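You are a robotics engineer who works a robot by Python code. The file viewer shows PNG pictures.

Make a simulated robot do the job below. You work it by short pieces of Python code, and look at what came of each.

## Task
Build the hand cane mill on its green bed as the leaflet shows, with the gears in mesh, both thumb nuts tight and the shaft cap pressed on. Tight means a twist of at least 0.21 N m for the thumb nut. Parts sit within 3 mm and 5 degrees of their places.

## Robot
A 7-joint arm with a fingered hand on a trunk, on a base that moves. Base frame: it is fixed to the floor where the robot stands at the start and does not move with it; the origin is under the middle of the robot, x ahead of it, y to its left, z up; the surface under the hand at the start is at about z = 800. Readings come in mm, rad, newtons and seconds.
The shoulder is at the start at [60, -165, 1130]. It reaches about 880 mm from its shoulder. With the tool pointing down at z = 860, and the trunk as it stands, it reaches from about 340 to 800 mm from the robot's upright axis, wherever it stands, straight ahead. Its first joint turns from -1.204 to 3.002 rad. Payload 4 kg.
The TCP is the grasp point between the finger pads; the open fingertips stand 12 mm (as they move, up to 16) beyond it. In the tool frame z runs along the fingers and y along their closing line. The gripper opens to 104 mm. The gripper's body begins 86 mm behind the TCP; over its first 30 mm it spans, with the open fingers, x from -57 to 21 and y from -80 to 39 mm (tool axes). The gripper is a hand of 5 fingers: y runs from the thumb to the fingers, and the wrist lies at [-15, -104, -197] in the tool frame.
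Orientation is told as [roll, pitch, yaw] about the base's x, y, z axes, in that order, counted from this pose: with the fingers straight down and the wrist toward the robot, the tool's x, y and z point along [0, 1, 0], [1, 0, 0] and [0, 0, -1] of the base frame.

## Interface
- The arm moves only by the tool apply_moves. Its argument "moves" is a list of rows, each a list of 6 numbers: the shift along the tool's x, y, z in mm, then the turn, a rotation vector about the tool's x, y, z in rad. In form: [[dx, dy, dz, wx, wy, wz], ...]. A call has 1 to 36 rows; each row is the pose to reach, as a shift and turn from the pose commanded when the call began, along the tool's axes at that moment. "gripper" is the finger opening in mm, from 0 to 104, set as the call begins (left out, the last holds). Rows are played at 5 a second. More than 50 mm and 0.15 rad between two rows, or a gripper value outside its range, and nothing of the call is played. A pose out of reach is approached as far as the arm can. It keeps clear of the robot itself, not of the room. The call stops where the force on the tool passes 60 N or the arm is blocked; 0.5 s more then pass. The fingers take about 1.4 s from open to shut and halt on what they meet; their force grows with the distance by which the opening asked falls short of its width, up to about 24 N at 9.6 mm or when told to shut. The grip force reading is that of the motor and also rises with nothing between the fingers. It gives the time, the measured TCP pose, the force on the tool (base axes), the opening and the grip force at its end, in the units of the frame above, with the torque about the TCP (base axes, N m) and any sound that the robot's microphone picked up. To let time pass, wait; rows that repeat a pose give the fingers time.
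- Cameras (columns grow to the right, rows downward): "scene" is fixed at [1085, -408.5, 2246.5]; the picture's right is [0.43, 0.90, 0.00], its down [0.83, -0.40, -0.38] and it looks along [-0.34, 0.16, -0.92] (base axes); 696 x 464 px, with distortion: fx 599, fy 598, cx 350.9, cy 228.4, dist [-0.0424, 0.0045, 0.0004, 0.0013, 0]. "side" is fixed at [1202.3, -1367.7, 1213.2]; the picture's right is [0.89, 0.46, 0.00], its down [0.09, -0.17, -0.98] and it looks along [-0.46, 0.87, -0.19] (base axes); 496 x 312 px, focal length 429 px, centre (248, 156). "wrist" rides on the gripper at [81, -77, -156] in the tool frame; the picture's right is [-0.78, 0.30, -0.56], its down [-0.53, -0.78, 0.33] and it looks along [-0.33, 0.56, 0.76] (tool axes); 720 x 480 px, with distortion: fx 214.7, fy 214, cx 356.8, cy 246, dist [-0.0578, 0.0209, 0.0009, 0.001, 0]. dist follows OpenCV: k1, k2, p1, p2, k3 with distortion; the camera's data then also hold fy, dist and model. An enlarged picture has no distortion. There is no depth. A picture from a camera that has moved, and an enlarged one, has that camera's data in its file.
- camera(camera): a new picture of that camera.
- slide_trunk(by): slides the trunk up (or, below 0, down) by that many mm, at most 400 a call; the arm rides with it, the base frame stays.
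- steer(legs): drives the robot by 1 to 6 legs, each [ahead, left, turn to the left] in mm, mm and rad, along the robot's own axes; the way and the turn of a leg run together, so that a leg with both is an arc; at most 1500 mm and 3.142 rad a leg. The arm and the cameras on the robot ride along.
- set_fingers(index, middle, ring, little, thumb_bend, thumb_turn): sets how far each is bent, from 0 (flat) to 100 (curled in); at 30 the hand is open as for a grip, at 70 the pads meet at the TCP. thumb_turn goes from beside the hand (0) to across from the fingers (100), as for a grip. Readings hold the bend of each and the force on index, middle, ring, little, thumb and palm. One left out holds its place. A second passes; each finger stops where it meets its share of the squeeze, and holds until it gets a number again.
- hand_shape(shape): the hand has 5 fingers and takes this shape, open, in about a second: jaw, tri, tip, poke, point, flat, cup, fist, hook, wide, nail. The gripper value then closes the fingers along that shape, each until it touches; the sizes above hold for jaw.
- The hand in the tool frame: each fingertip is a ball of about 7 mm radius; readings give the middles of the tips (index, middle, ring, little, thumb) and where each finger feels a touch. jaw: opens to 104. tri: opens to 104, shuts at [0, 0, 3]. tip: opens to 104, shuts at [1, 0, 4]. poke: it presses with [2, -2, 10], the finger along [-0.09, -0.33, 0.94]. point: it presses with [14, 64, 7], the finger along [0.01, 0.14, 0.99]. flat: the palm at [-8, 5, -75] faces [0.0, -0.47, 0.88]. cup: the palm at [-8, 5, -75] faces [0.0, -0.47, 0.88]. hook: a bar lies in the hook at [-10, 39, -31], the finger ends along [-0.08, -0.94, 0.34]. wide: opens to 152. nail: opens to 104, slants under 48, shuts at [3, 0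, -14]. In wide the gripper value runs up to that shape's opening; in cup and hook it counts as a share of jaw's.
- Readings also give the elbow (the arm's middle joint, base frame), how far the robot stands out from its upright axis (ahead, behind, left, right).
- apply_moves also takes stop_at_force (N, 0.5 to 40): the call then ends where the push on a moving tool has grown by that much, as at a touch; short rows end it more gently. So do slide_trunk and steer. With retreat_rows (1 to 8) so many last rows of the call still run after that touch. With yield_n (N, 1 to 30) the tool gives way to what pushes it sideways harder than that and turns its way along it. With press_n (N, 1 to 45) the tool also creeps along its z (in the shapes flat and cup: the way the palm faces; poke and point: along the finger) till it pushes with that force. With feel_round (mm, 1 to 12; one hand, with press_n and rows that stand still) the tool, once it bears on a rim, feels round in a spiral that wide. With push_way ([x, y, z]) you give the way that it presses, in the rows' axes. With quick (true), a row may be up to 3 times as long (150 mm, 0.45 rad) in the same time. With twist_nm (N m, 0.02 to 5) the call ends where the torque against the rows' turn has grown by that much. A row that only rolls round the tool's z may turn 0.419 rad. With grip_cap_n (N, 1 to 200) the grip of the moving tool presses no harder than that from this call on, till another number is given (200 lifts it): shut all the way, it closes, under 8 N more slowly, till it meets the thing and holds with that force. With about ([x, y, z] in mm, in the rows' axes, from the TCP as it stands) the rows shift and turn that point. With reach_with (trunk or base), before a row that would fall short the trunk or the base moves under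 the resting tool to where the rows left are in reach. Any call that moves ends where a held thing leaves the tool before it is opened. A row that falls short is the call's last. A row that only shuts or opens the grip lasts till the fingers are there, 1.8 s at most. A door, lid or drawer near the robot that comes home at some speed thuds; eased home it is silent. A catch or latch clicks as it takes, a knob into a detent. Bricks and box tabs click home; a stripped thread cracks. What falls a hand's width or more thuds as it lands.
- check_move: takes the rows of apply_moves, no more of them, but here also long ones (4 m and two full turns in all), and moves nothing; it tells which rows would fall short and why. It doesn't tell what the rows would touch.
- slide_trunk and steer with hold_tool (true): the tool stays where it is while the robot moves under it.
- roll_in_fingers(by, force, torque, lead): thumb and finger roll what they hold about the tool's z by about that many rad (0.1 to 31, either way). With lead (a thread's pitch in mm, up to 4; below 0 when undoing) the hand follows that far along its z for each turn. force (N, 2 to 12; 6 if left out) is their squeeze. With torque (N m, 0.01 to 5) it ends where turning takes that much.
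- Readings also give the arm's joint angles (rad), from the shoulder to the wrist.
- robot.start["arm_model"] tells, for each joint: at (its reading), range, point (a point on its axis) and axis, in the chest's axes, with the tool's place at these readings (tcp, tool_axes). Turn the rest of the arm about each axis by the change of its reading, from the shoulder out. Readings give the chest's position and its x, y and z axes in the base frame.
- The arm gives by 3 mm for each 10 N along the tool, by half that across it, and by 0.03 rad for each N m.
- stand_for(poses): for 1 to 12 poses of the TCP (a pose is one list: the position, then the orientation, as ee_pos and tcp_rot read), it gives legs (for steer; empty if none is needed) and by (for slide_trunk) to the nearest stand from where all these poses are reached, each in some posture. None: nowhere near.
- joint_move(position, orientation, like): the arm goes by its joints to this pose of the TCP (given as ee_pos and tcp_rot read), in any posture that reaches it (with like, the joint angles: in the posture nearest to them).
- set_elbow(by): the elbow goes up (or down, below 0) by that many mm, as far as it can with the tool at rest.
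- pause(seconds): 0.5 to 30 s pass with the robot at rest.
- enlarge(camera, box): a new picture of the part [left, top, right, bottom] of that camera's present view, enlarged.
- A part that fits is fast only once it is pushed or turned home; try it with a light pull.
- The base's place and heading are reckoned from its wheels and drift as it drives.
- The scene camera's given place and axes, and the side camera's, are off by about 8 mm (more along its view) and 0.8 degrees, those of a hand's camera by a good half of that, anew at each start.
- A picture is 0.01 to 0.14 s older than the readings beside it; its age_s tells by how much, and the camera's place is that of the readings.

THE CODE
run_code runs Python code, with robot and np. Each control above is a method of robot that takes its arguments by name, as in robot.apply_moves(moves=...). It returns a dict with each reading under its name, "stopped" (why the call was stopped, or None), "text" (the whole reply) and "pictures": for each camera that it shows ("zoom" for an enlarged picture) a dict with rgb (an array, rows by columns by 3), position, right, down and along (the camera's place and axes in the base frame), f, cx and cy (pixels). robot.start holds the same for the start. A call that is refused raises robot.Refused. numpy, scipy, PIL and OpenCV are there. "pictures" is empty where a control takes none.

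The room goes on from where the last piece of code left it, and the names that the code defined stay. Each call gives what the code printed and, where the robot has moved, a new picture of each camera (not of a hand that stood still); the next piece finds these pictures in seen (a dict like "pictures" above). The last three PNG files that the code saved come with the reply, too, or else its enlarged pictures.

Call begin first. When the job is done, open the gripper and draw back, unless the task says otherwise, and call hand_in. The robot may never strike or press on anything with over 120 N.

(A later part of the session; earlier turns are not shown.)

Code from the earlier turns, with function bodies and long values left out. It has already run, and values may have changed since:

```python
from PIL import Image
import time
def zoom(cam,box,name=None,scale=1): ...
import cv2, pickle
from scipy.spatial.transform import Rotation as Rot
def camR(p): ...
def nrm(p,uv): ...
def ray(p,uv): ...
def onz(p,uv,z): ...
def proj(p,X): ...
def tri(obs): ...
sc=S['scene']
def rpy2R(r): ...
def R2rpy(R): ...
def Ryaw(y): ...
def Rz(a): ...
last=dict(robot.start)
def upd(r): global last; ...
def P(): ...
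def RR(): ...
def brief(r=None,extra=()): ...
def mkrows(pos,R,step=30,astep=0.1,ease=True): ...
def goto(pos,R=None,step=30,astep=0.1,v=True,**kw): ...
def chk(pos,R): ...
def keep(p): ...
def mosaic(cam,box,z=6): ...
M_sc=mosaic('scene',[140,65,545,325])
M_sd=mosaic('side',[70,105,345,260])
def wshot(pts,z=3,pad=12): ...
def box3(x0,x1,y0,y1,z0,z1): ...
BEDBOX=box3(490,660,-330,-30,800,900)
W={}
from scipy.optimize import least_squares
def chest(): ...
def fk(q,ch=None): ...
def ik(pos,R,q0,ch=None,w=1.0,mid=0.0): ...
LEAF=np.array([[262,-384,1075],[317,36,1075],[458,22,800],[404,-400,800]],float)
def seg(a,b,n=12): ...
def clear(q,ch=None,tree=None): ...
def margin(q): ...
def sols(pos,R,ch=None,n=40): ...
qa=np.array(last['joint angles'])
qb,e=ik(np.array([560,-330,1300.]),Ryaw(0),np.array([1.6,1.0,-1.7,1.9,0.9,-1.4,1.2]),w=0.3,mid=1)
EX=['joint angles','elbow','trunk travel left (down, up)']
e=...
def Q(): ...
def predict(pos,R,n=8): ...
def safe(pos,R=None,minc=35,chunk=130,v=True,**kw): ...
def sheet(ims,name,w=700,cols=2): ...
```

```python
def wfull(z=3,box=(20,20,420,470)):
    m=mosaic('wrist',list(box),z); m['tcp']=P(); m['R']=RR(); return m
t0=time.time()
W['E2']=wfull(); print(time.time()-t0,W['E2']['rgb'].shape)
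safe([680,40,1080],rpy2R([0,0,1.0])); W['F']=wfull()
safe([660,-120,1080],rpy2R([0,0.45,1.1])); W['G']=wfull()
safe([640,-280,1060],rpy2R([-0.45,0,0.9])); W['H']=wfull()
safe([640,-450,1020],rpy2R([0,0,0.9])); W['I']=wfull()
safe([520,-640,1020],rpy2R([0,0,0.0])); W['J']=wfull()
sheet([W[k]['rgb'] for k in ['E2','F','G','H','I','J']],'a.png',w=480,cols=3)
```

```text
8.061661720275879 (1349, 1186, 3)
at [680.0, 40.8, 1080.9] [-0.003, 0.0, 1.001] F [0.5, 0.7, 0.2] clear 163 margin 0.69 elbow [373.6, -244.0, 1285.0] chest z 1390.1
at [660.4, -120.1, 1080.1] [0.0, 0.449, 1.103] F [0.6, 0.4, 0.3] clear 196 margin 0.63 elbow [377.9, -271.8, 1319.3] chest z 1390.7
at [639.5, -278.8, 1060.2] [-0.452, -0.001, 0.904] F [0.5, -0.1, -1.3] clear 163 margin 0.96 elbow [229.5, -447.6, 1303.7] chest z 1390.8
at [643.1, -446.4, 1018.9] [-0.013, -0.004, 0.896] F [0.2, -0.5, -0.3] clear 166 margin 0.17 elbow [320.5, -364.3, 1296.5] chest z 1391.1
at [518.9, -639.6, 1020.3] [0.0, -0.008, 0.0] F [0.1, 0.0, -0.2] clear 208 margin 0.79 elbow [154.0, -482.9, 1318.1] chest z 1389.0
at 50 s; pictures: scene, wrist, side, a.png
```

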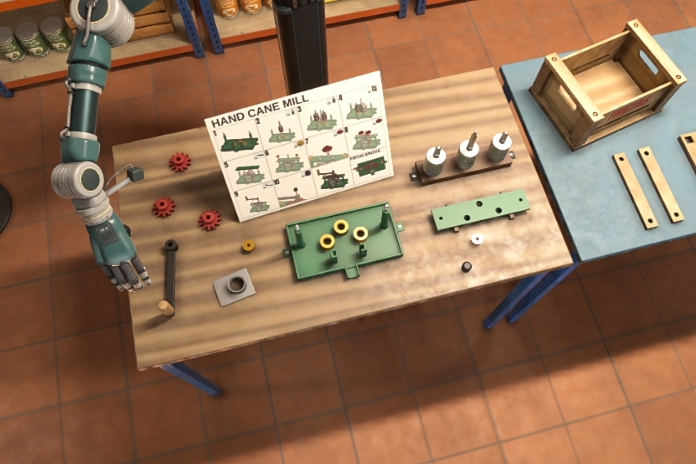

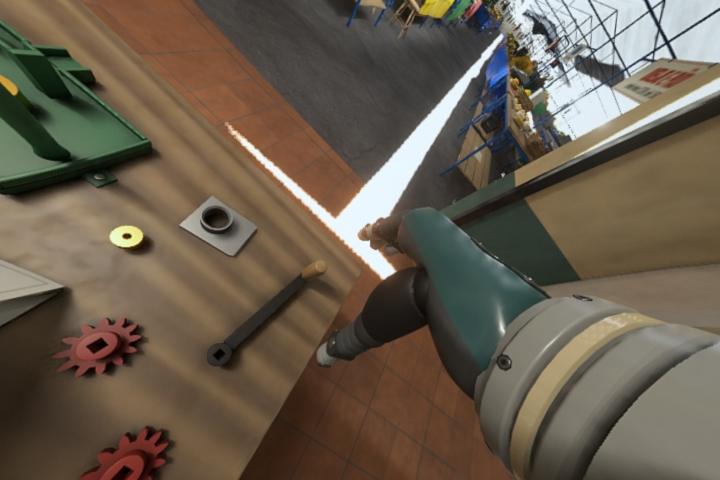

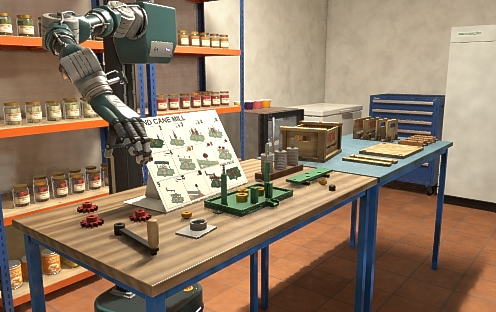

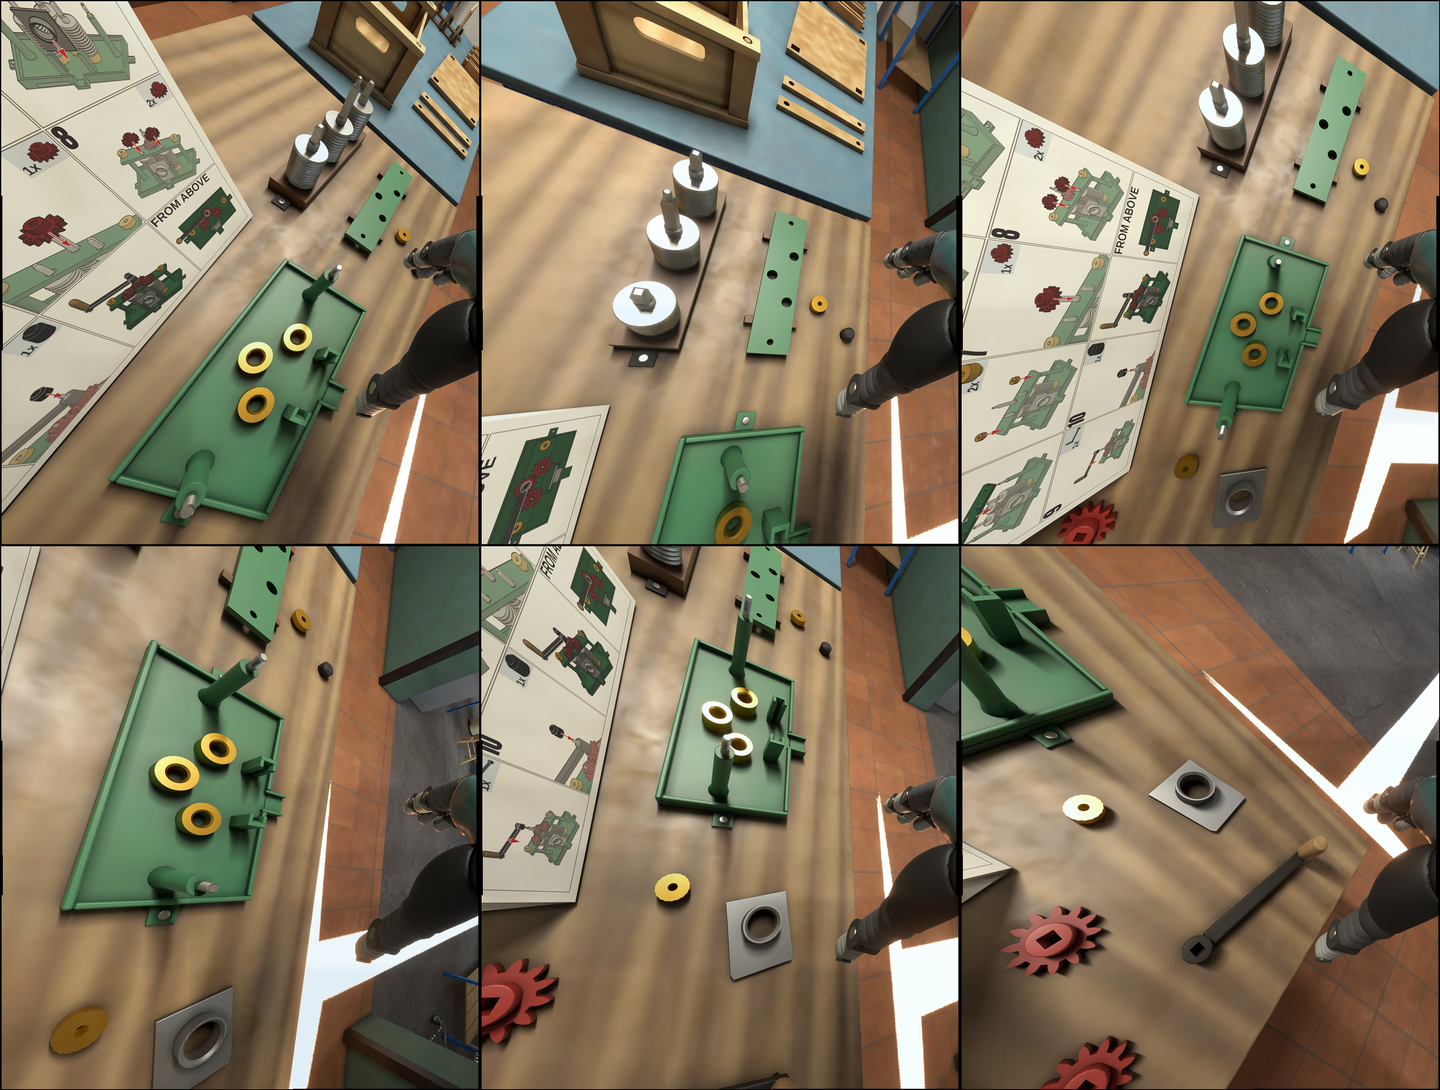

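```python
V=dict(W); V['sc']=M_sc; V['sd']=M_sd
CAL={'scene':np.zeros(6),'side':np.zeros(6),'wrist':np.zeros(6)}
def camP(p,cal=None,ex=None):
    c=(cal or CAL)[p['cam']]
    if '_R' not in p: p['_R']=camR(p)
    R=p['_R']; o=np.array(p['position'],float)+R.T@c[:3]; R=Rot.from_rotvec(c[3:]/1000).as_matrix()@R
    if ex is not None:
        o=o+ex[:3]; R=R@Rot.from_rotvec(ex[3:]/1000).as_matrix().T
    if 'fix' in p:
        Rf,tf=p['fix']; o=Rf@o+tf; R=R@Rf.T
    return o,R
def pj(p,X,cal=None,ex=None):
    o,R=camP(p,cal,ex); c=(np.atleast_2d(X)-o)@R.T
    z=np.where(c[:,2]>1,c[:,2],np.nan)
    return np.stack([c[:,0]/z*p['f']+p['cx']-0.5,c[:,1]/z*p['f']+p['cy']-0.5],1)
def ry(p,uv):
    o,R=camP(p); d=R.T@np.array([(uv[0]+0.5-p['cx'])/p['f'],(uv[1]+0.5-p['cy'])/p['f'],1]); return o,d/np.linalg.norm(d)
def oz(p,uv,z):
    o,d=ry(p,uv); return o+d*(z-o[2])/d[2]
def tr(obs):
    A=np.zeros((3,3));b=np.zeros(3); rs=[ry(p,uv) for p,uv in obs]
    for o,d in rs:
        M=np.eye(3)-np.outer(d,d);A+=M;b+=M@o
    X=np.linalg.solve(A,b); return X,np.array([np.linalg.norm(np.cross(X-o,d)) for o,d in rs])
def rect(p,O,ex,ey,w,h,s):
    u,v=np.meshgrid(np.arange(int(w*s))/s,np.arange(int(h*s))/s)
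    X=O+u.reshape(-1,1)*ex+v.reshape(-1,1)*ey
    uv=np.nan_to_num(pj(p,X),nan=-1000).astype(np.float32).reshape(u.shape+(2,))
    return cv2.remap(p['rgb'],uv[...,0],uv[...,1],cv2.INTER_CUBIC),uv
lx=LEAF[1]-LEAF[0]; lx/=np.linalg.norm(lx); ly=LEAF[3]-LEAF[0]; ly-=lx*(ly@lx); ly/=np.linalg.norm(ly); LO=LEAF[0]-20*lx-20*ly
def leafmatch(LO,lx,ly):
    ref,ruv=rect(V['sc'],LO,lx,ly,470,350,2); g0=cv2.cvtColor(ref,cv2.COLOR_RGB2GRAY)
    sift=cv2.SIFT_create(4000); k0,d0=sift.detectAndCompute(g0,None)
    corners=cv2.goodFeaturesToTrack(g0,400,0.03,14,blockSize=11).reshape(-1,2).astype(int)
    corners=[c for c in corners if 70<c[0]<870 and 70<c[1]<640]
    obs={i:{'sc':ruv[c[1],c[0]].astype(float)} for i,c in enumerate(corners)}
    for k in V:
        if k=='sc': continue
        im,uv=rect(V[k],LO,lx,ly,470,350,2); g=cv2.cvtColor(im,cv2.COLOR_RGB2GRAY)
        k1,d1=sift.detectAndCompute(g,None)
        if d1 is None or len(k1)<10: continue
        mm=[a for a,b in cv2.BFMatcher().knnMatch(d0,d1,k=2) if a.distance<0.8*b.distance and np.hypot(*(np.array(k0[a.queryIdx].pt)-k1[a.trainIdx].pt))<90]
        if len(mm)<12: print(k,'few',len(mm)); continue
        H,inl=cv2.findHomography(np.float32([k0[a.queryIdx].pt for a in mm]),np.float32([k1[a.trainIdx].pt for a in mm]),cv2.RANSAC,2.0)
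        if inl.sum()<12: print(k,'few inl'); continue
        gw=cv2.warpPerspective(g,H,g0.shape[::-1],flags=cv2.WARP_INVERSE_MAP|cv2.INTER_CUBIC); n=0
        for i,(x,y) in enumerate(corners):
            T=cv2.GaussianBlur(g0[y-16:y+17,x-16:x+17],(0,0),1); I=cv2.GaussianBlur(gw[y-20:y+21,x-20:x+21],(0,0),1)
            if I.min()<3: continue
            c=cv2.matchTemplate(I,T,cv2.TM_CCOEFF_NORMED); j=np.unravel_index(c.argmax(),c.shape)
            if c.max()<0.88 or min(j)<1 or max(j)>7: continue
            dy=j[0]-4+0.5*(c[j[0]-1,j[1]]-c[j[0]+1,j[1]])/(c[j[0]-1,j[1]]-2*c[j]+c[j[0]+1,j[1]])
            dx=j[1]-4+0.5*(c[j[0],j[1]-1]-c[j[0],j[1]+1])/(c[j[0],j[1]-1]-2*c[j]+c[j[0],j[1]+1])
            q=H@np.array([x+dx,y+dy,1]); q=q[:2]/q[2]
            obs[i][k]=pj(V[k],LO+lx*q[0]/2+ly*q[1]/2)[0]; n+=1
        print(k,inl.sum(),n,end='; ')
    return {i:o for i,o in obs.items() if len(o)>=2},corners
LOBS,corn=leafmatch(LO,lx,ly); print(len(LOBS))
```

```text
A few 6
B few 8
C 53 19; D few inl
E 109 59; E2 269 116; F few 10
G 413 176; I few inl
sd 710 340; 350
at 50 s; pictures: none, as the robot has not moved
```

```python
def raw2m(m,raw,uv):
    n=nrm(raw,uv); return np.array([n[0]*m['f']+m['cx'],n[1]*m['f']+m['cy']])
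def sh(k,pts,ox,oy): 
    s=V[k]['rgb'].shape[1]/700; return [None if p is None else np.array([(p[0]-ox)*s,(p[1]-oy)*s]) for p in pts]
man={'A':[np.array(p,float) for p in [(741,400),(771,518),(893,527),(596,192),(1100,628)]],
 'B':sh('B',[(408,223),(422,290),(499,294),(275,105),(594,358)],0,0),
 'C':sh('C',[(1070,137),(1131,181),(1197,134),(849,179),None],700,0),
 'D':sh('D',[(416,810),(369,897),(436,959),(406,647),(481,1171)],0,538),
 'E':sh('E',[(1243,800),(1170,833),(1172,914),(1314,680),(1053,1097)],700,538),
 'sd':[None,np.array([1041.,511]),np.array([1033.,536]),np.array([1184.,294]),np.array([924.,359])],
 'sc':[raw2m(M_sc,sc,p) for p in [(360.4,233.2),(341.2,226.3),(327.4,240.8),(386.4,205.4),(297.6,225.7)]]}
X0=np.array([tr([(V[k],man[k][i]) for k in man if man[k][i] is not None])[0] for i in range(5)])
ids=sorted(LOBS)
def unp(x): return {'scene':x[0:6],'side':x[6:12],'wrist':x[12:18]}
def leafres(cal,pl,exs={}):
    # plane: point LO+n*pl[0], normal tilted
    n0=np.cross(lx,ly); n=n0+lx*pl[1]/1000+ly*pl[2]/1000; O=LO+n0*pl[0]
    o,R=camP(V['sc'],cal); uv=np.array([LOBS[i]['sc'] for i in ids])
    d=np.c_[(uv[:,0]+.5-M_sc['cx'])/M_sc['f'],(uv[:,1]+.5-M_sc['cy'])/M_sc['f'],np.ones(len(uv))]@R
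    X=o+d*(((O-o)@n)/(d@n))[:,None]; out={}
    for k in V:
        jj=[j for j,i in enumerate(ids) if k in LOBS[i] and k!='sc']
        if jj: out[k]=(pj(V[k],X[jj],cal,exs.get(k))-np.array([LOBS[ids[j]][k] for j in jj])).ravel()
    return out
prior=np.r_[[8,8,12,14,14,14]*2,[5,5,7,8,8,8]]
def f(x):
    cal=unp(x); X=x[21:].reshape(-1,3); r=[x[:18]/prior]
    for k in man:
        for i in range(5):
            if man[k][i] is not None: r.append((pj(V[k],X[i],cal)[0]-man[k][i])/2)
    r+= [v*0.5 for v in leafres(cal,x[18:21]).values()]
    return np.concatenate(r)
s=least_squares(f,np.r_[np.zeros(21),X0.ravel()],loss='soft_l1')
CAL=unp(s.x); print(CAL,s.x[18:21]); XB=s.x[21:].reshape(-1,3); print(XB); PL=s.x[18:21]
print({k:round(float(np.std(v)),2) for k,v in leafres(CAL,PL).items()})
for k in man: print(k,[None if man[k][i] is None else (pj(V[k],XB[i])[0]-man[k][i]).round(1).tolist() for i in range(5)])
```

```text
{'scene': array([-4.73, 11.81,  3.7 ,  8.05, -9.77, -9.25]), 'side': array([-10.55,  -1.62,   0.28,   8.25, -13.26,  -5.91]), 'wrist': array([ 6.5 , -3.71, -6.79,  9.87,  4.43, -3.87])} [-16.39  -3.71  43.97]
[[ 608.83 -144.22  834.34]
 [ 570.43 -179.69  833.68]
 [ 590.89 -227.82  834.24]
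 [ 608.01  -76.89  939.12]
 [ 562.44 -288.73  938.41]]
{'C': 0.58, 'E': 0.31, 'E2': 0.24, 'G': 0.27, 'sd': 0.1}
A [[-1.0, 0.0], [-3.3, 0.2], [-1.4, -0.4], [-4.1, 1.2], [-3.8, 0.7]]
B [[2.5, 2.2], [0.4, 3.4], [1.0, 1.8], [0.7, 0.7], [3.6, 3.2]]
C [[-0.2, -0.2], [-0.5, -1.7], [1.2, 1.2], [-0.1, -1.7], None]
D [[-0.3, -0.8], [-0.7, -1.1], [0.3, -2.6], [0.6, -2.1], [0.8, 0.2]]
E [[1.3, -0.2], [3.5, 2.3], [2.2, 0.4], [-0.7, 1.5], [2.4, -0.6]]
sd [None, [-1.0, -1.0], [-0.8, 0.4], [-1.4, -1.8], [-0.4, -0.1]]
sc [[-0.2, -0.7], [-0.8, -0.4], [-0.4, -0.5], [0.3, -1.7], [-1.8, -1.5]]
at 50 s; pictures: none, as the robot has not moved
```

```python
from scipy.ndimage import map_coordinates, gaussian_filter
def blur(p,s=0.8):
    if '_b' not in p: p['_b']=cv2.GaussianBlur(p['rgb'].astype(np.float32),(0,0),s)
    return p['_b']
def circ(c,r,n=48,R=None,a0=0,a1=2*np.pi):
    a=np.linspace(a0,a1,n,endpoint=False); X=np.c_[np.cos(a),np.sin(a),0*a]; T=np.c_[-np.sin(a),np.cos(a),0*a]
    if R is not None: X=X@R.T; T=T@R.T
    return np.array(c)+r*X,T
def line(a,b,n=12,m=0.08):
    a=np.array(a,float);b=np.array(b,float); s=np.linspace(m,1-m,n)[:,None]
    return a+(b-a)*s,np.tile((b-a)/np.linalg.norm(b-a),(n,1))
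def poly(V_,n=8,m=0.15):
    L=[line(V_[i],V_[(i+1)%len(V_)],n,m) for i in range(len(V_))]; return cat(L)
def cat(L): return np.vstack([l[0] for l in L]),np.vstack([l[1] for l in L])
def sil(p,a,b,r,n=12,m=0.05,r2=None):
    a=np.array(a,float);b=np.array(b,float); o=camP(p)[0]; ax=(b-a)/np.linalg.norm(b-a)
    v=o-a; v-=ax*(v@ax); D=np.linalg.norm(v); v/=D; w=np.cross(ax,v); c=r/D; s=np.sqrt(1-c*c); r2=r if r2 is None else r2
    return cat([line(a+r*(c*v+sg*s*w),b+r2*(c*v+sg*s*w),n,m) for sg in (1,-1)])
def findedge(p,X,T,sr,cal=None,ex=None,thr=4):
    uv=pj(p,X,cal,ex); t=pj(p,X+0.1*T,cal,ex)-uv; t/=np.linalg.norm(t,axis=1)[:,None]; n=np.c_[-t[:,1],t[:,0]]
    im=blur(p); s=np.arange(-sr-1,sr+1.01,0.5); H,Wd=im.shape[:2]
    ok=np.isfinite(uv).all(1)&(uv[:,0]>sr+5)&(uv[:,0]<Wd-sr-6)&(uv[:,1]>sr+5)&(uv[:,1]<H-sr-6)
    uv=np.nan_to_num(uv); n=np.nan_to_num(n); t=np.nan_to_num(t)
    prof=0
    for k in (-1,0,1):
        q=(uv[:,None]+n[:,None]*s[None,:,None]+k*t[:,None]).astype(np.float32)
        prof=prof+cv2.remap(im,q[...,0],q[...,1],cv2.INTER_LINEAR)/3
    g=np.linalg.norm(prof[:,2:]-prof[:,:-2],axis=2); s2=s[1:-1]
    pk=np.zeros_like(g,bool); pk[:,1:-1]=(g[:,1:-1]>=g[:,:-2])&(g[:,1:-1]>g[:,2:])
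    sco=np.where(pk,np.sqrt(g)*np.exp(-0.5*(s2/(0.8*sr))**2),0); j=sco.argmax(1); i=np.arange(len(j)); j=np.clip(j,1,len(s2)-2)
    a,b,c=g[i,j-1],g[i,j],g[i,j+1]; d=s2[j]+0.5*np.clip(0.5*(a-c)/np.minimum(a-2*b+c,-1e-6),-1,1)
    ok&=(b>thr)&(sco.max(1)>0)&(prof.sum(2).min(1)>0.5)
    return uv+n*d[:,None],n,ok
def efit(views,model,x0,srs=(8,5,3,2.5),free=None,prior=None,v=True,mm=False):
    x=np.array(x0,float); free=list(range(len(x))) if free is None else list(free); xi=x.copy()
    for sr in srs:
        E=[findedge(p,*model(x,p),(sr*p['f']/np.linalg.norm(camP(p)[0]-model(x,p)[0].mean(0)) if mm else sr)) for p in views]
        def f(y):
            z=x.copy(); z[free]=y
            r=[(((pj(p,model(z,p)[0])-e)*n).sum(1))[ok] for p,(e,n,ok) in zip(views,E)]
            if prior is not None: r.append(((z-xi)/np.array(prior))[free])
            return np.nan_to_num(np.concatenate(r))
        s=least_squares(f,x[free],loss='cauchy',f_scale=max(0.6,(sr*3 if mm else sr)/5),max_nfev=25); x[free]=s.x
    if v:
        o=[]
        for p,(e,n,ok) in zip(views,E):
            d=((pj(p,model(x,p)[0])-e)*n).sum(1)[ok]; o.append('%d/%d:%.2f'%((abs(d)<1).sum(),len(ok),np.median(abs(d)) if len(d) else -1))
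        print('fit',np.round(x,3).tolist(),o)
    return x
def over(p,X,size=460,pad=1.25,box=None,col=(0,255,255),r=1):
    uv=pj(p,X); uv=uv[np.isfinite(uv).all(1)]
    ub=uv if box is None else pj(p,box)
    lo,hi=np.nanmin(ub,0),np.nanmax(ub,0); c=(lo+hi)/2; h=max(hi-lo)*pad/2; s=size/(2*h)
    M=np.array([[s,0,size/2-s*c[0]],[0,s,size/2-s*c[1]]]); im=cv2.warpAffine(p['rgb'],M,(size,size),flags=cv2.INTER_CUBIC)
    for q in uv*s+M[:,2]:
        if abs(q).max()<5000: cv2.circle(im,(int(q[0]*16),int(q[1]*16)),int(r*16),col,-1,cv2.LINE_AA,4)
    return im
# circles: centre, radius
CI={'bL':[*XB[0],17],'bK':[*XB[1],17],'bR':[*XB[2],17]}
vs=[V[k] for k in ['sc','A','B','C','D','E','E2','G','H','I']]
for k in CI: CI[k]=efit(vs,lambda x,p:circ(x[:3],x[3]),CI[k],srs=(5,4,3))
sheet([over(V[k],np.vstack([circ(c[:3],c[3])[0] for c in CI.values()])) for k in ['sc','sd','A','B','C','D','G','H','I']],'a.png',460,3)
```

```text
fit [609.18, -144.155, 834.116, 18.207] ['48/48:0.31', '14/48:1.74', '18/48:1.32', '33/48:0.82', '22/48:1.13', '48/48:0.26', '48/48:0.22', '48/48:0.56', '6/48:1.35', '7/48:1.30']
fit [570.67, -179.953, 834.68, 18.17] ['48/48:0.39', '14/48:1.65', '19/48:1.18', '28/48:0.88', '17/48:1.44', '48/48:0.33', '48/48:0.22', '48/48:0.54', '7/48:1.22', '5/48:1.57']
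fit [591.108, -228.322, 834.564, 18.183] ['48/48:0.38', '15/48:1.53', '26/48:0.96', '32/48:0.79', '18/48:1.31', '48/48:0.46', '48/48:0.36', '48/48:0.52', '6/48:1.30', '6/48:1.69']
at 50 s; pictures: a.png
```

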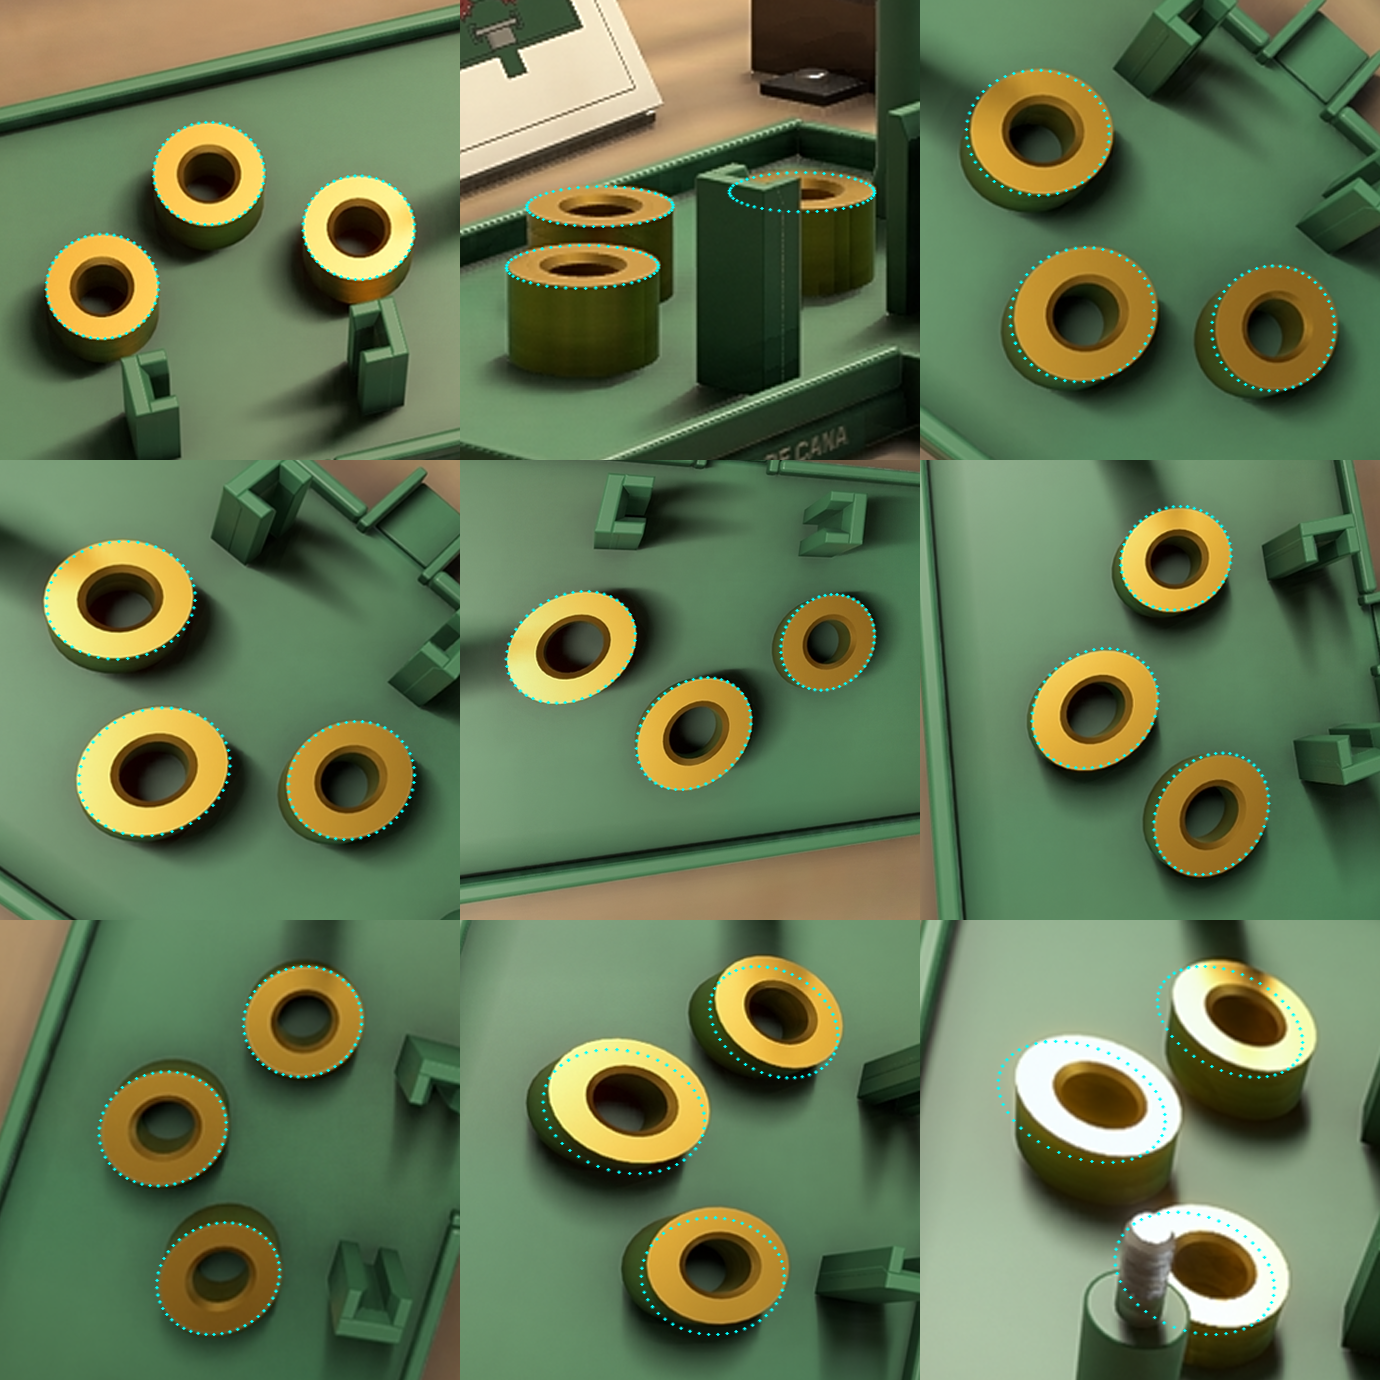

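```python
def gradimg(p):
    if '_g' not in p:
        b=blur(p); p['_g']=(cv2.Sobel(b,cv2.CV_32F,1,0)/8,cv2.Sobel(b,cv2.CV_32F,0,1)/8)
    return p['_g']
def brute(p,X,T,sr=12):
    uv=pj(p,X); t=pj(p,X+0.1*T)-uv; t/=np.linalg.norm(t,axis=1)[:,None]; n=np.c_[-t[:,1],t[:,0]]
    H,Wd=p['rgb'].shape[:2]
    if not np.isfinite(uv).all() or uv.min()<8 or uv[:,0].max()>Wd-8 or uv[:,1].max()>H-8: return None,0
    gx,gy=gradimg(p); o=np.array([(a,b) for a in range(-sr,sr+1) for b in range(-sr,sr+1)],np.float32)
    q=(uv[None]+o[:,None]).astype(np.float32)
    g=cv2.remap(gx,q[...,0],q[...,1],cv2.INTER_LINEAR)*n[None,:,0:1]+cv2.remap(gy,q[...,0],q[...,1],cv2.INTER_LINEAR)*n[None,:,1:2]
    s=np.sqrt(np.linalg.norm(g,axis=2)).mean(1); j=s.argmax(); return o[j],s[j]
def findcirc(p,c,r,sr=12,R=None):
    X,T=circ(c,r,R=R); o,s=brute(p,X,T,sr)
    if o is None: return None
    q=dict(p); off=np.array(o,float)
    for it in range(3):
        q['cx']=p['cx']+off[0]; q['cy']=p['cy']+off[1]
        e,n,ok=findedge(q,X,T,2.5); d=((e-pj(q,X))*n).sum(1)
        if ok.sum()<20: return None
        z=least_squares(lambda y:(n@y[:2]+y[2]-d)[ok],np.zeros(3),loss='cauchy',f_scale=0.4); off+=z.x[:2]
    fr=(abs(z.fun)<0.7).sum()/len(X)
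    return pj(p,c)[0]+off,fr,z.x[2],off
pk={'n1':((702,645),(248,246.3),15.5),'n2':((1520,455),(477,238.5),15.5),'feed':((771,696),(235.5,283.7),21),'g1':((105,586),(179,160),14),'g2':((133,666),(163.6,205),14),'g3':((422,634),(208,218),14),'ck':((299,715),(171,244.5),14),
'h1':((1352,446),(443.5,218),4.7),'h2':((1429,429),(468,218),8.3),'h3':((1423,410),(479,205),8.3),'h4':((1498,404),(497,211),8.3),'h5':((1527,384),(517.5,201.5),4.7),'r1':((1185,298),(436,156),24),'r2':((1264,278),(468,149),24),'r3':((1337,260),(500,142),24)}
for k,(a,b,r) in pk.items():
    X,e=tr([(M_sd,a),(M_sc,raw2m(M_sc,sc,b))]); 
    fc=findcirc(M_sc,X,r,14); X2,e2=tr([(M_sd,a),(M_sc,fc[0])])
    x=efit([M_sc],lambda x,p:circ(x[:3],x[3]),[*oz(M_sc,fc[0],X2[2]),r],srs=(4,3,2),free=[0,1,3],v=False)
    CI[k]=x; print(k,x,e2,fc[1:])
CI['sL']=np.r_[XB[3],3.3]; CI['sR']=np.r_[XB[4],3.3]
allc=np.vstack([circ(c[:3],c[3],24)[0] for c in CI.values()])
Image.fromarray(over(M_sc,allc,1400,1.05)[330:1100]).save('a.png')
```

```text
n1 [ 508.29 -410.05  818.14   14.93] [0.32 0.32] (np.float64(0.9791666666666666), np.float64(-1.3583682754789441), array([ 3.27, -6.92]))
n2 [746.85 120.91 814.34  15.05] [0.01 0.01] (np.float64(0.9791666666666666), np.float64(-0.9994611511961643), array([1.05, 0.56]))
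feed [ 592.21 -476.51  827.56   21.18] [0.04 0.04] (np.float64(0.5625), np.float64(0.3587555292836523), array([ 2.2 , -0.78]))
g1 [ 200.61 -485.62  825.72   13.88] [0.1 0.1] (np.float64(0.9583333333333334), np.float64(-0.28235974029985167), array([-1.55, -4.03]))
g2 [ 307.75 -569.31  826.41   13.89] [0. 0.] (np.float64(0.9791666666666666), np.float64(-0.21115993581275547), array([-5.63, -2.2 ]))
g3 [ 395.08 -474.14  825.89   13.82] [0.28 0.28] (np.float64(0.875), np.float64(-0.41539168575553675), array([ 2.19, -3.85]))
ck [ 423.93 -587.47  828.09   13.89] [0.16 0.16] (np.float64(0.8958333333333334), np.float64(-0.2403562092458085), array([-3.73,  0.77]))
h1 [658.88  61.81 823.78   4.76] [0.14 0.14] (np.float64(1.0), np.float64(0.15955327358422494), array([-12.82,   4.42]))
h2 [687.43 123.4  823.69   8.51] [0.15 0.15] (np.float64(1.0), np.float64(0.45957398934154975), array([-3.52,  0.24]))
h3 [666.79 172.11 823.1    8.49] [0.25 0.25] (np.float64(1.0), np.float64(0.3733991664987047), array([ 3.32, -5.66]))
h4 [705.5  207.72 823.51   8.5 ] [0.18 0.18] (np.float64(1.0), np.float64(0.41103864417835695), array([ 9.06, -4.91]))
h5 [704.58 275.93 822.56   4.75] [0.35 0.35] (np.float64(1.0), np.float64(0.060812826083165544), array([ 17.95, -11.48]))
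r1 [524.17 111.94 895.33  24.29] [0.16 0.16] (np.float64(0.9583333333333334), np.float64(0.6304209135993704), array([ 0.3 , -1.96]))
r2 [542.94 199.1  895.2   24.3 ] [0.14 0.14] (np.float64(0.9166666666666666), np.float64(0.5819179622245456), array([ 6.07, -4.75]))
r3 [561.51 286.42 894.71  24.29] [0.19 0.19] (np.float64(0.8958333333333334), np.float64(0.5074381232345797), array([ 9.49, -6.42]))
at 50 s; pictures: a.png
```

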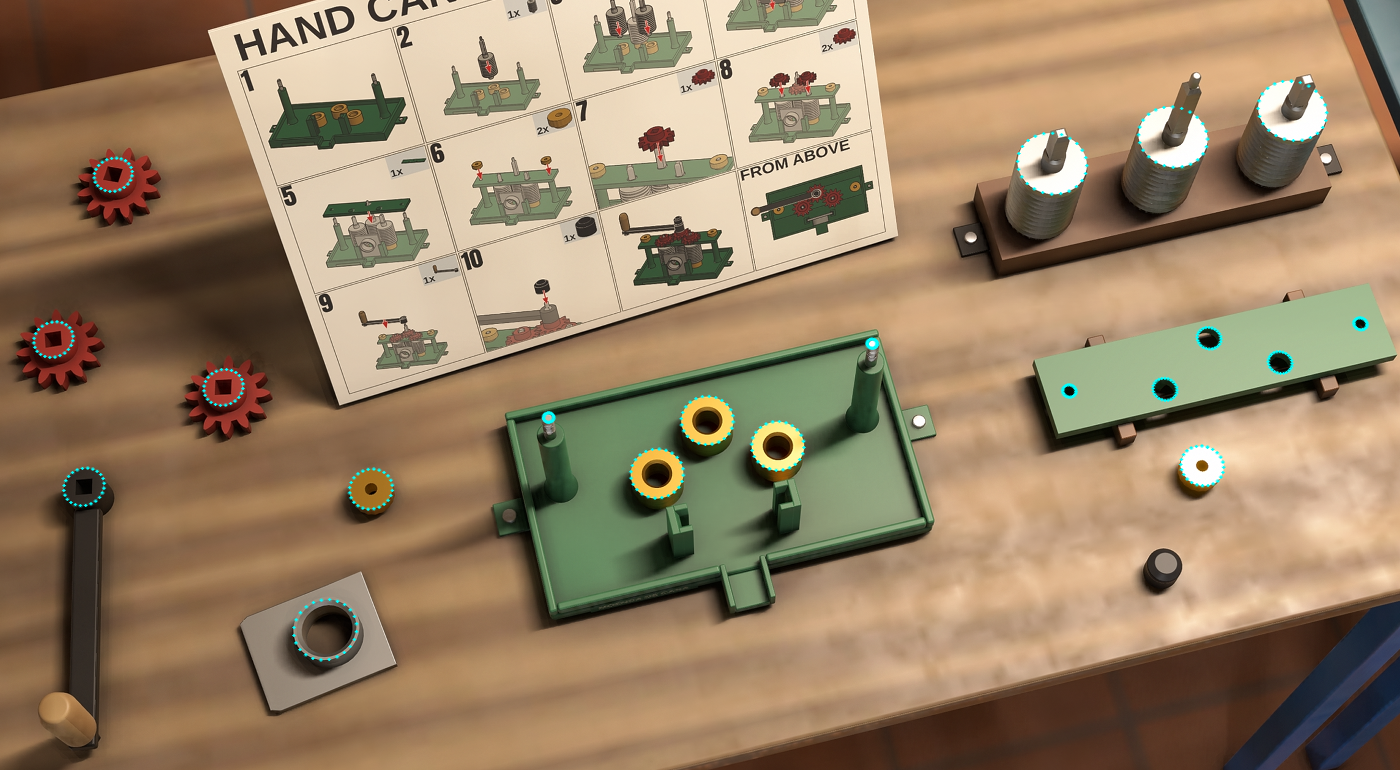

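```python
OB={}
for k,(a,b,r) in pk.items(): OB[('sd',k)]=np.array(a,float)
OB[('sd','sL')]=man['sd'][3]; OB[('sd','sR')]=man['sd'][4]
def collect(sr=14,frmin=0.6):
    for vn,p in V.items():
        for k,c in CI.items():
            if k in('sL','sR') and vn=='sd': continue
            fc=findcirc(p,c[:3],c[3],sr if vn not in('sc','sd') else 3)
            if fc is not None and fc[1]>=frmin and abs(fc[2])<1.2: OB[(vn,k)]=fc[0]
            elif vn!='sd': OB.pop((vn,k),None)
collect()
keys=list(CI); wv=[k for k in V if k not in('sc','sd')]
groups=[['n1','n2'],['g1','g2','g3'],['h1','h2','h3','h4','h5'],['r1','r2','r3'],['bL','bK','bR'],['sL','sR']]
def BA(sig=(0.3,1.0),v=True):
    global CAL,PL,EXS
    def un(x):
        return unp(x),x[18:21],dict(zip(keys,x[21:21+3*len(keys)].reshape(-1,3))),dict(zip(wv,x[21+3*len(keys):].reshape(-1,6)))
    def f(x):
        cal,pl,X,exs=un(x); r=[x[:18]/prior]
        for vn in V:
            kk=[k for k in keys if (vn,k) in OB]
            if kk: r.append(((pj(V[vn],np.array([X[k] for k in kk]),cal,exs.get(vn))-np.array([OB[(vn,k)] for k in kk]))/0.4).ravel())
        r+=[v_/(0.3*np.sqrt(max(1,len(v_)/40))) for v_ in leafres(cal,pl,exs).values()]
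        for g in groups:
            z=np.array([X[k][2] for k in g]); r.append((z-z.mean())/0.1)
        for e in exs.values(): r.append(e/np.repeat(sig,3))
        return np.concatenate(r)
    x0=np.r_[CAL['scene'],CAL['side'],CAL['wrist'],PL,np.ravel([CI[k][:3] for k in keys]),np.zeros(6*len(wv))]
    s=least_squares(f,x0,loss='soft_l1',max_nfev=30)
    CAL,PL,X,EXS=un(s.x)
    for k in keys: CI[k][:3]=X[k]
    if v:
        print(s.cost,CAL)
        for vn in V:
            print(vn,EXS.get(vn),{k:round(float(np.linalg.norm(pj(V[vn],X[k],None,EXS.get(vn))[0]-OB[(vn,k)])),1) for k in keys if (vn,k) in OB})
BA(); collect(8); BA()
for k in keys: print(k,CI[k])
```

```text
132.4674928887726 {'scene': array([-2.15, 10.44, 21.19,  8.74, -7.86,  1.27]), 'side': array([ 2.26,  5.  , 15.25,  4.58, -3.55, -2.88]), 'wrist': array([ 3.57, -2.  , -4.03,  3.8 ,  4.66,  4.57])}
A [-0.1   0.08 -0.06 -0.06 -0.23 -0.4 ] {'bL': 0.1, 'bK': 0.1, 'bR': 0.0, 'n1': 0.0, 'h1': 0.3, 'sL': 0.4}
B [ 0.2  -0.43  0.09  0.06 -1.32  0.02] {'bL': 0.1, 'bK': 0.2, 'bR': 0.3, 'n1': 0.1, 'h1': 0.1, 'sL': 0.2, 'sR': 1.2}
C [-0.04  0.52 -0.28 -0.03  0.33 -0.57] {'bL': 0.1, 'bK': 0.1, 'bR': 0.1, 'n1': 0.2, 'sL': 0.1}
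D [ 0.11  0.18  0.12  0.69 -0.23 -0.28] {'bL': 0.0, 'bK': 0.0, 'bR': 0.1, 'sL': 0.2}
E [ 0.11  0.11  0.66 -0.17  0.21  0.34] {'bL': 0.2, 'bK': 0.2, 'bR': 0.3, 'h1': 0.1, 'h2': 0.2, 'h3': 0.2, 'sL': 0.2}
E2 [ 0.19  0.1   0.74 -0.09  0.38  0.49] {'bL': 0.3, 'bK': 0.2, 'bR': 0.3, 'n2': 0.2, 'h1': 0.2, 'h2': 0.2, 'h3': 0.2, 'h4': 0.2, 'h5': 0.2, 'r1': 0.1, 'r2': 0.1, 'r3': 0.0, 'sL': 0.3, 'sR': 0.7}
F [ 0.11 -0.15 -0.05 -0.78  1.    1.78] {'n2': 0.5, 'h1': 0.5, 'h2': 0.4, 'h3': 0.3, 'h4': 0.3, 'h5': 0.2, 'r2': 0.4, 'r3': 0.3, 'sL': 14.0}
G [-0.34 -0.05 -1.51 -0.24 -1.19  0.06] {'bL': 0.1, 'bK': 0.0, 'bR': 0.1, 'n1': 0.2, 'n2': 0.1, 'feed': 0.6, 'h1': 0.1, 'h2': 0.1, 'h3': 0.1, 'h4': 0.1, 'h5': 0.1, 'r1': 0.1, 'r2': 0.2, 'sL': 0.5}
H [-0.19 -0.08  0.06 -1.62  0.74 -1.65] {'bL': 0.1, 'bK': 0.1, 'bR': 0.2, 'n1': 0.1, 'n2': 0.1, 'feed': 0.3, 'h1': 0.1, 'h2': 0.0, 'sL': 0.5, 'sR': 0.3}
I [-0.98 -0.09 -0.04  0.95  0.24  0.36] {'bL': 0.1, 'bK': 0.0, 'bR': 0.4, 'n1': 0.1, 'n2': 0.1, 'h1': 0.1, 'h2': 0.1, 'h3': 0.1, 'h4': 0.1, 'sL': 0.5, 'sR': 1.0}
J [ 0.21 -0.09 -0.17 -0.91 -0.77 -0.22] {'n1': 0.3, 'feed': 1.2, 'g3': 0.7, 'ck': 0.4}
sc None {'bL': 0.2, 'bK': 0.3, 'bR': 0.4, 'n1': 0.2, 'n2': 0.2, 'g1': 0.1, 'g2': 0.0, 'g3': 0.3, 'ck': 0.2, 'h1': 0.1, 'h2': 0.1, 'h3': 0.1, 'h4': 0.1, 'h5': 0.1, 'r1': 0.1, 'r2': 0.2, 'r3': 0.4, 'sL': 1.0, 'sR': 1.0}
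sd None {'bL': 0.1, 'bK': 0.3, 'bR': 0.2, 'n1': 0.3, 'n2': 0.1, 'feed': 1.3, 'g1': 0.2, 'g2': 0.0, 'g3': 0.5, 'ck': 0.2, 'h1': 0.2, 'h2': 0.0, 'h3': 0.1, 'h4': 0.1, 'h5': 0.1, 'r1': 0.1, 'r2': 0.1, 'r3': 0.0, 'sL': 0.2, 'sR': 0.9}
94.5496879243237 {'scene': array([-2.66, 10.56, 21.73,  8.77, -8.24,  0.66]), 'side': array([ 1.55,  4.96, 15.57,  4.76, -4.15, -2.83]), 'wrist': array([ 3.39, -1.98, -3.73,  4.13,  4.46,  3.99])}
A [-0.11 -0.02  0.03  0.15 -0.28 -0.22] {'bL': 0.0, 'bK': 0.1, 'bR': 0.1, 'n1': 0.1, 'h1': 0.1, 'sL': 0.2, 'sR': 0.4}
B [ 0.1  -0.32  0.13 -0.15 -1.55  0.24] {'bL': 0.0, 'bK': 0.2, 'bR': 0.2, 'n1': 0.2, 'h1': 0.1, 'sR': 0.8}
C [ 0.04  0.5  -0.27  0.08  0.57 -0.68] {'bL': 0.2, 'bK': 0.1, 'bR': 0.1, 'n1': 0.3}
D [ 0.17  0.13  0.09  0.66 -0.26 -0.41] {'bL': 0.0, 'bK': 0.0, 'bR': 0.1, 'sL': 0.2}
E [ 0.17  0.05  0.69 -0.16  0.13  0.34] {'bL': 0.2, 'bK': 0.3, 'bR': 0.3, 'h1': 0.1, 'h2': 0.1, 'h3': 0.1, 'sL': 0.3}
E2 [ 0.24  0.05  0.76 -0.09  0.28  0.49] {'bL': 0.3, 'bK': 0.3, 'bR': 0.3, 'n2': 0.2, 'h1': 0.1, 'h2': 0.2, 'h3': 0.2, 'h4': 0.2, 'h5': 0.2, 'r1': 0.1, 'r2': 0.1, 'r3': 0.4, 'sL': 0.3, 'sR': 1.5}
F [-0.01 -0.02 -0.7  -0.48  0.46  0.92] {'n2': 0.1, 'h1': 0.1, 'h2': 0.2, 'h3': 0.1, 'h4': 0.1, 'h5': 0.1, 'r1': 0.2, 'r2': 0.2, 'r3': 0.2}
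G [-0.33 -0.03 -1.44 -0.18 -1.39 -0.02] {'bL': 0.1, 'bK': 0.1, 'bR': 0.1, 'n1': 0.1, 'n2': 0.1, 'feed': 3.5, 'h1': 0.1, 'h2': 0.1, 'h3': 0.0, 'h4': 0.1, 'h5': 0.0, 'r1': 0.1, 'r2': 0.1, 'sL': 0.3, 'sR': 0.9}
H [-0.12 -0.05  0.06 -1.67  1.33 -1.58] {'bL': 0.0, 'bK': 0.1, 'bR': 0.1, 'n1': 0.2, 'n2': 0.1, 'h1': 0.0, 'h2': 0.1, 'sL': 0.4, 'sR': 0.4}
I [-1.05 -0.04 -0.    0.9   0.29  0.47] {'bL': 0.1, 'bK': 0.0, 'bR': 0.3, 'n1': 0.1, 'n2': 0.1, 'h1': 0.1, 'h2': 0.1, 'h3': 0.1, 'h4': 0.1, 'sL': 0.4, 'sR': 0.6}
J [ 0.12 -0.09 -0.06 -0.62 -0.52 -0.3 ] {'n1': 0.2, 'feed': 0.2, 'g3': 0.6, 'ck': 0.5}
sc None {'bL': 0.2, 'bK': 0.2, 'bR': 0.4, 'n1': 0.2, 'n2': 0.1, 'g1': 0.1, 'g2': 0.0, 'g3': 0.3, 'ck': 0.2, 'h1': 0.1, 'h2': 0.1, 'h3': 0.1, 'h4': 0.0, 'h5': 0.1, 'r1': 0.1, 'r2': 0.1, 'r3': 0.3, 'sL': 0.7, 'sR': 1.3}
sd None {'bL': 0.2, 'bK': 0.5, 'bR': 0.1, 'n1': 0.3, 'n2': 0.1, 'feed': 1.1, 'g1': 0.2, 'g2': 0.0, 'g3': 0.7, 'ck': 0.1, 'h1': 0.2, 'h2': 0.0, 'h3': 0.1, 'h4': 0.1, 'h5': 0.1, 'r1': 0.1, 'r2': 0.0, 'r3': 0.1, 'sL': 0.3, 'sR': 0.6}
bL [ 608.43 -144.26  834.39   18.21]
bK [ 570.72 -180.    834.38   18.17]
bR [ 591.39 -227.64  834.39   18.18]
n1 [ 511.02 -407.86  817.41   14.93]
n2 [742.2  118.26 817.4   15.05]
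feed [ 593.09 -472.54  825.16   21.18]
g1 [ 207.35 -485.64  823.98   13.88]
g2 [ 313.73 -567.41  823.97   13.89]
g3 [ 399.14 -472.41  823.96   13.82]
ck [ 429.   -584.18  825.97   13.89]
h1 [655.35  59.84 824.39   4.76]
h2 [682.94 120.94 824.4    8.51]
h3 [662.26 168.62 824.4    8.49]
h4 [700.01 204.4  824.4    8.5 ]
h5 [698.62 271.45 824.4    4.75]
r1 [522.28 107.33 896.49  24.29]
r2 [539.9  193.55 896.48  24.3 ]
r3 [557.45 279.81 896.49  24.29]
sL [607.01 -77.1  936.93   3.3 ]
sR [ 563.62 -288.33  936.64    3.3 ]
at 50 s; pictures: none, as the robot has not moved
```

```python
from PIL import ImageDraw
def gridview(p,O,ex,ey,w,h,s,lab=None,step=10,lines=True):
    # plane through O; picture spans -w/2..w/2 along ex, -h/2..h/2 along ey (down)
    O=np.array(O,float); ex=np.array(ex,float); ey=np.array(ey,float)
    im,_=rect(p,O-ex*w/2-ey*h/2,ex,ey,w,h,s); im=Image.fromarray(im); d=ImageDraw.Draw(im,'RGBA')
    l0=lab or (0,0,1,1)
    for k in range(-300,1300,step):
        x=((k-l0[0])*l0[2]+w/2)*s
        if 0<=x<w*s:
            d.line([(x,0),(x,h*s if lines else 8)],fill=(0,255,255,70 if lines else 255)); d.text((x+2,0),str(k),fill=(0,255,255,255))
        y=((k-l0[1])*l0[3]+h/2)*s
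        if 0<=y<h*s:
            d.line([(0,y),(w*s if lines else 8,y)],fill=(0,255,255,70 if lines else 255)); d.text((0,y),str(k),fill=(0,255,255,255))
    return np.array(im)
def elev(p,c,w,h,s,**k):
    c=np.array(c,float); o=camP(p)[0]; v=c-o; v[2]=0; v/=np.linalg.norm(v); ex=np.array([v[1],-v[0],0])
    return gridview(p,c,ex,[0,0,-1],w,h,s,lab=(0,c[2],1,-1),**k)
def hcat(ims,name):
    H=max(i.shape[0] for i in ims); o=np.hstack([np.pad(i,((0,H-i.shape[0]),(0,4),(0,0))) for i in ims]); Image.fromarray(o).save(name)
hcat([elev(M_sd,[*CI[k][:2],890],70,190,5) for k in ['r2','r3','sR','bR']],'a.png')
hcat([elev(M_sd,[*CI[k][:2],815],70,50,5) for k in ['n1','g2','ck','feed']],'b.png')
```

```text
at 50 s; pictures: a.png, b.png
```

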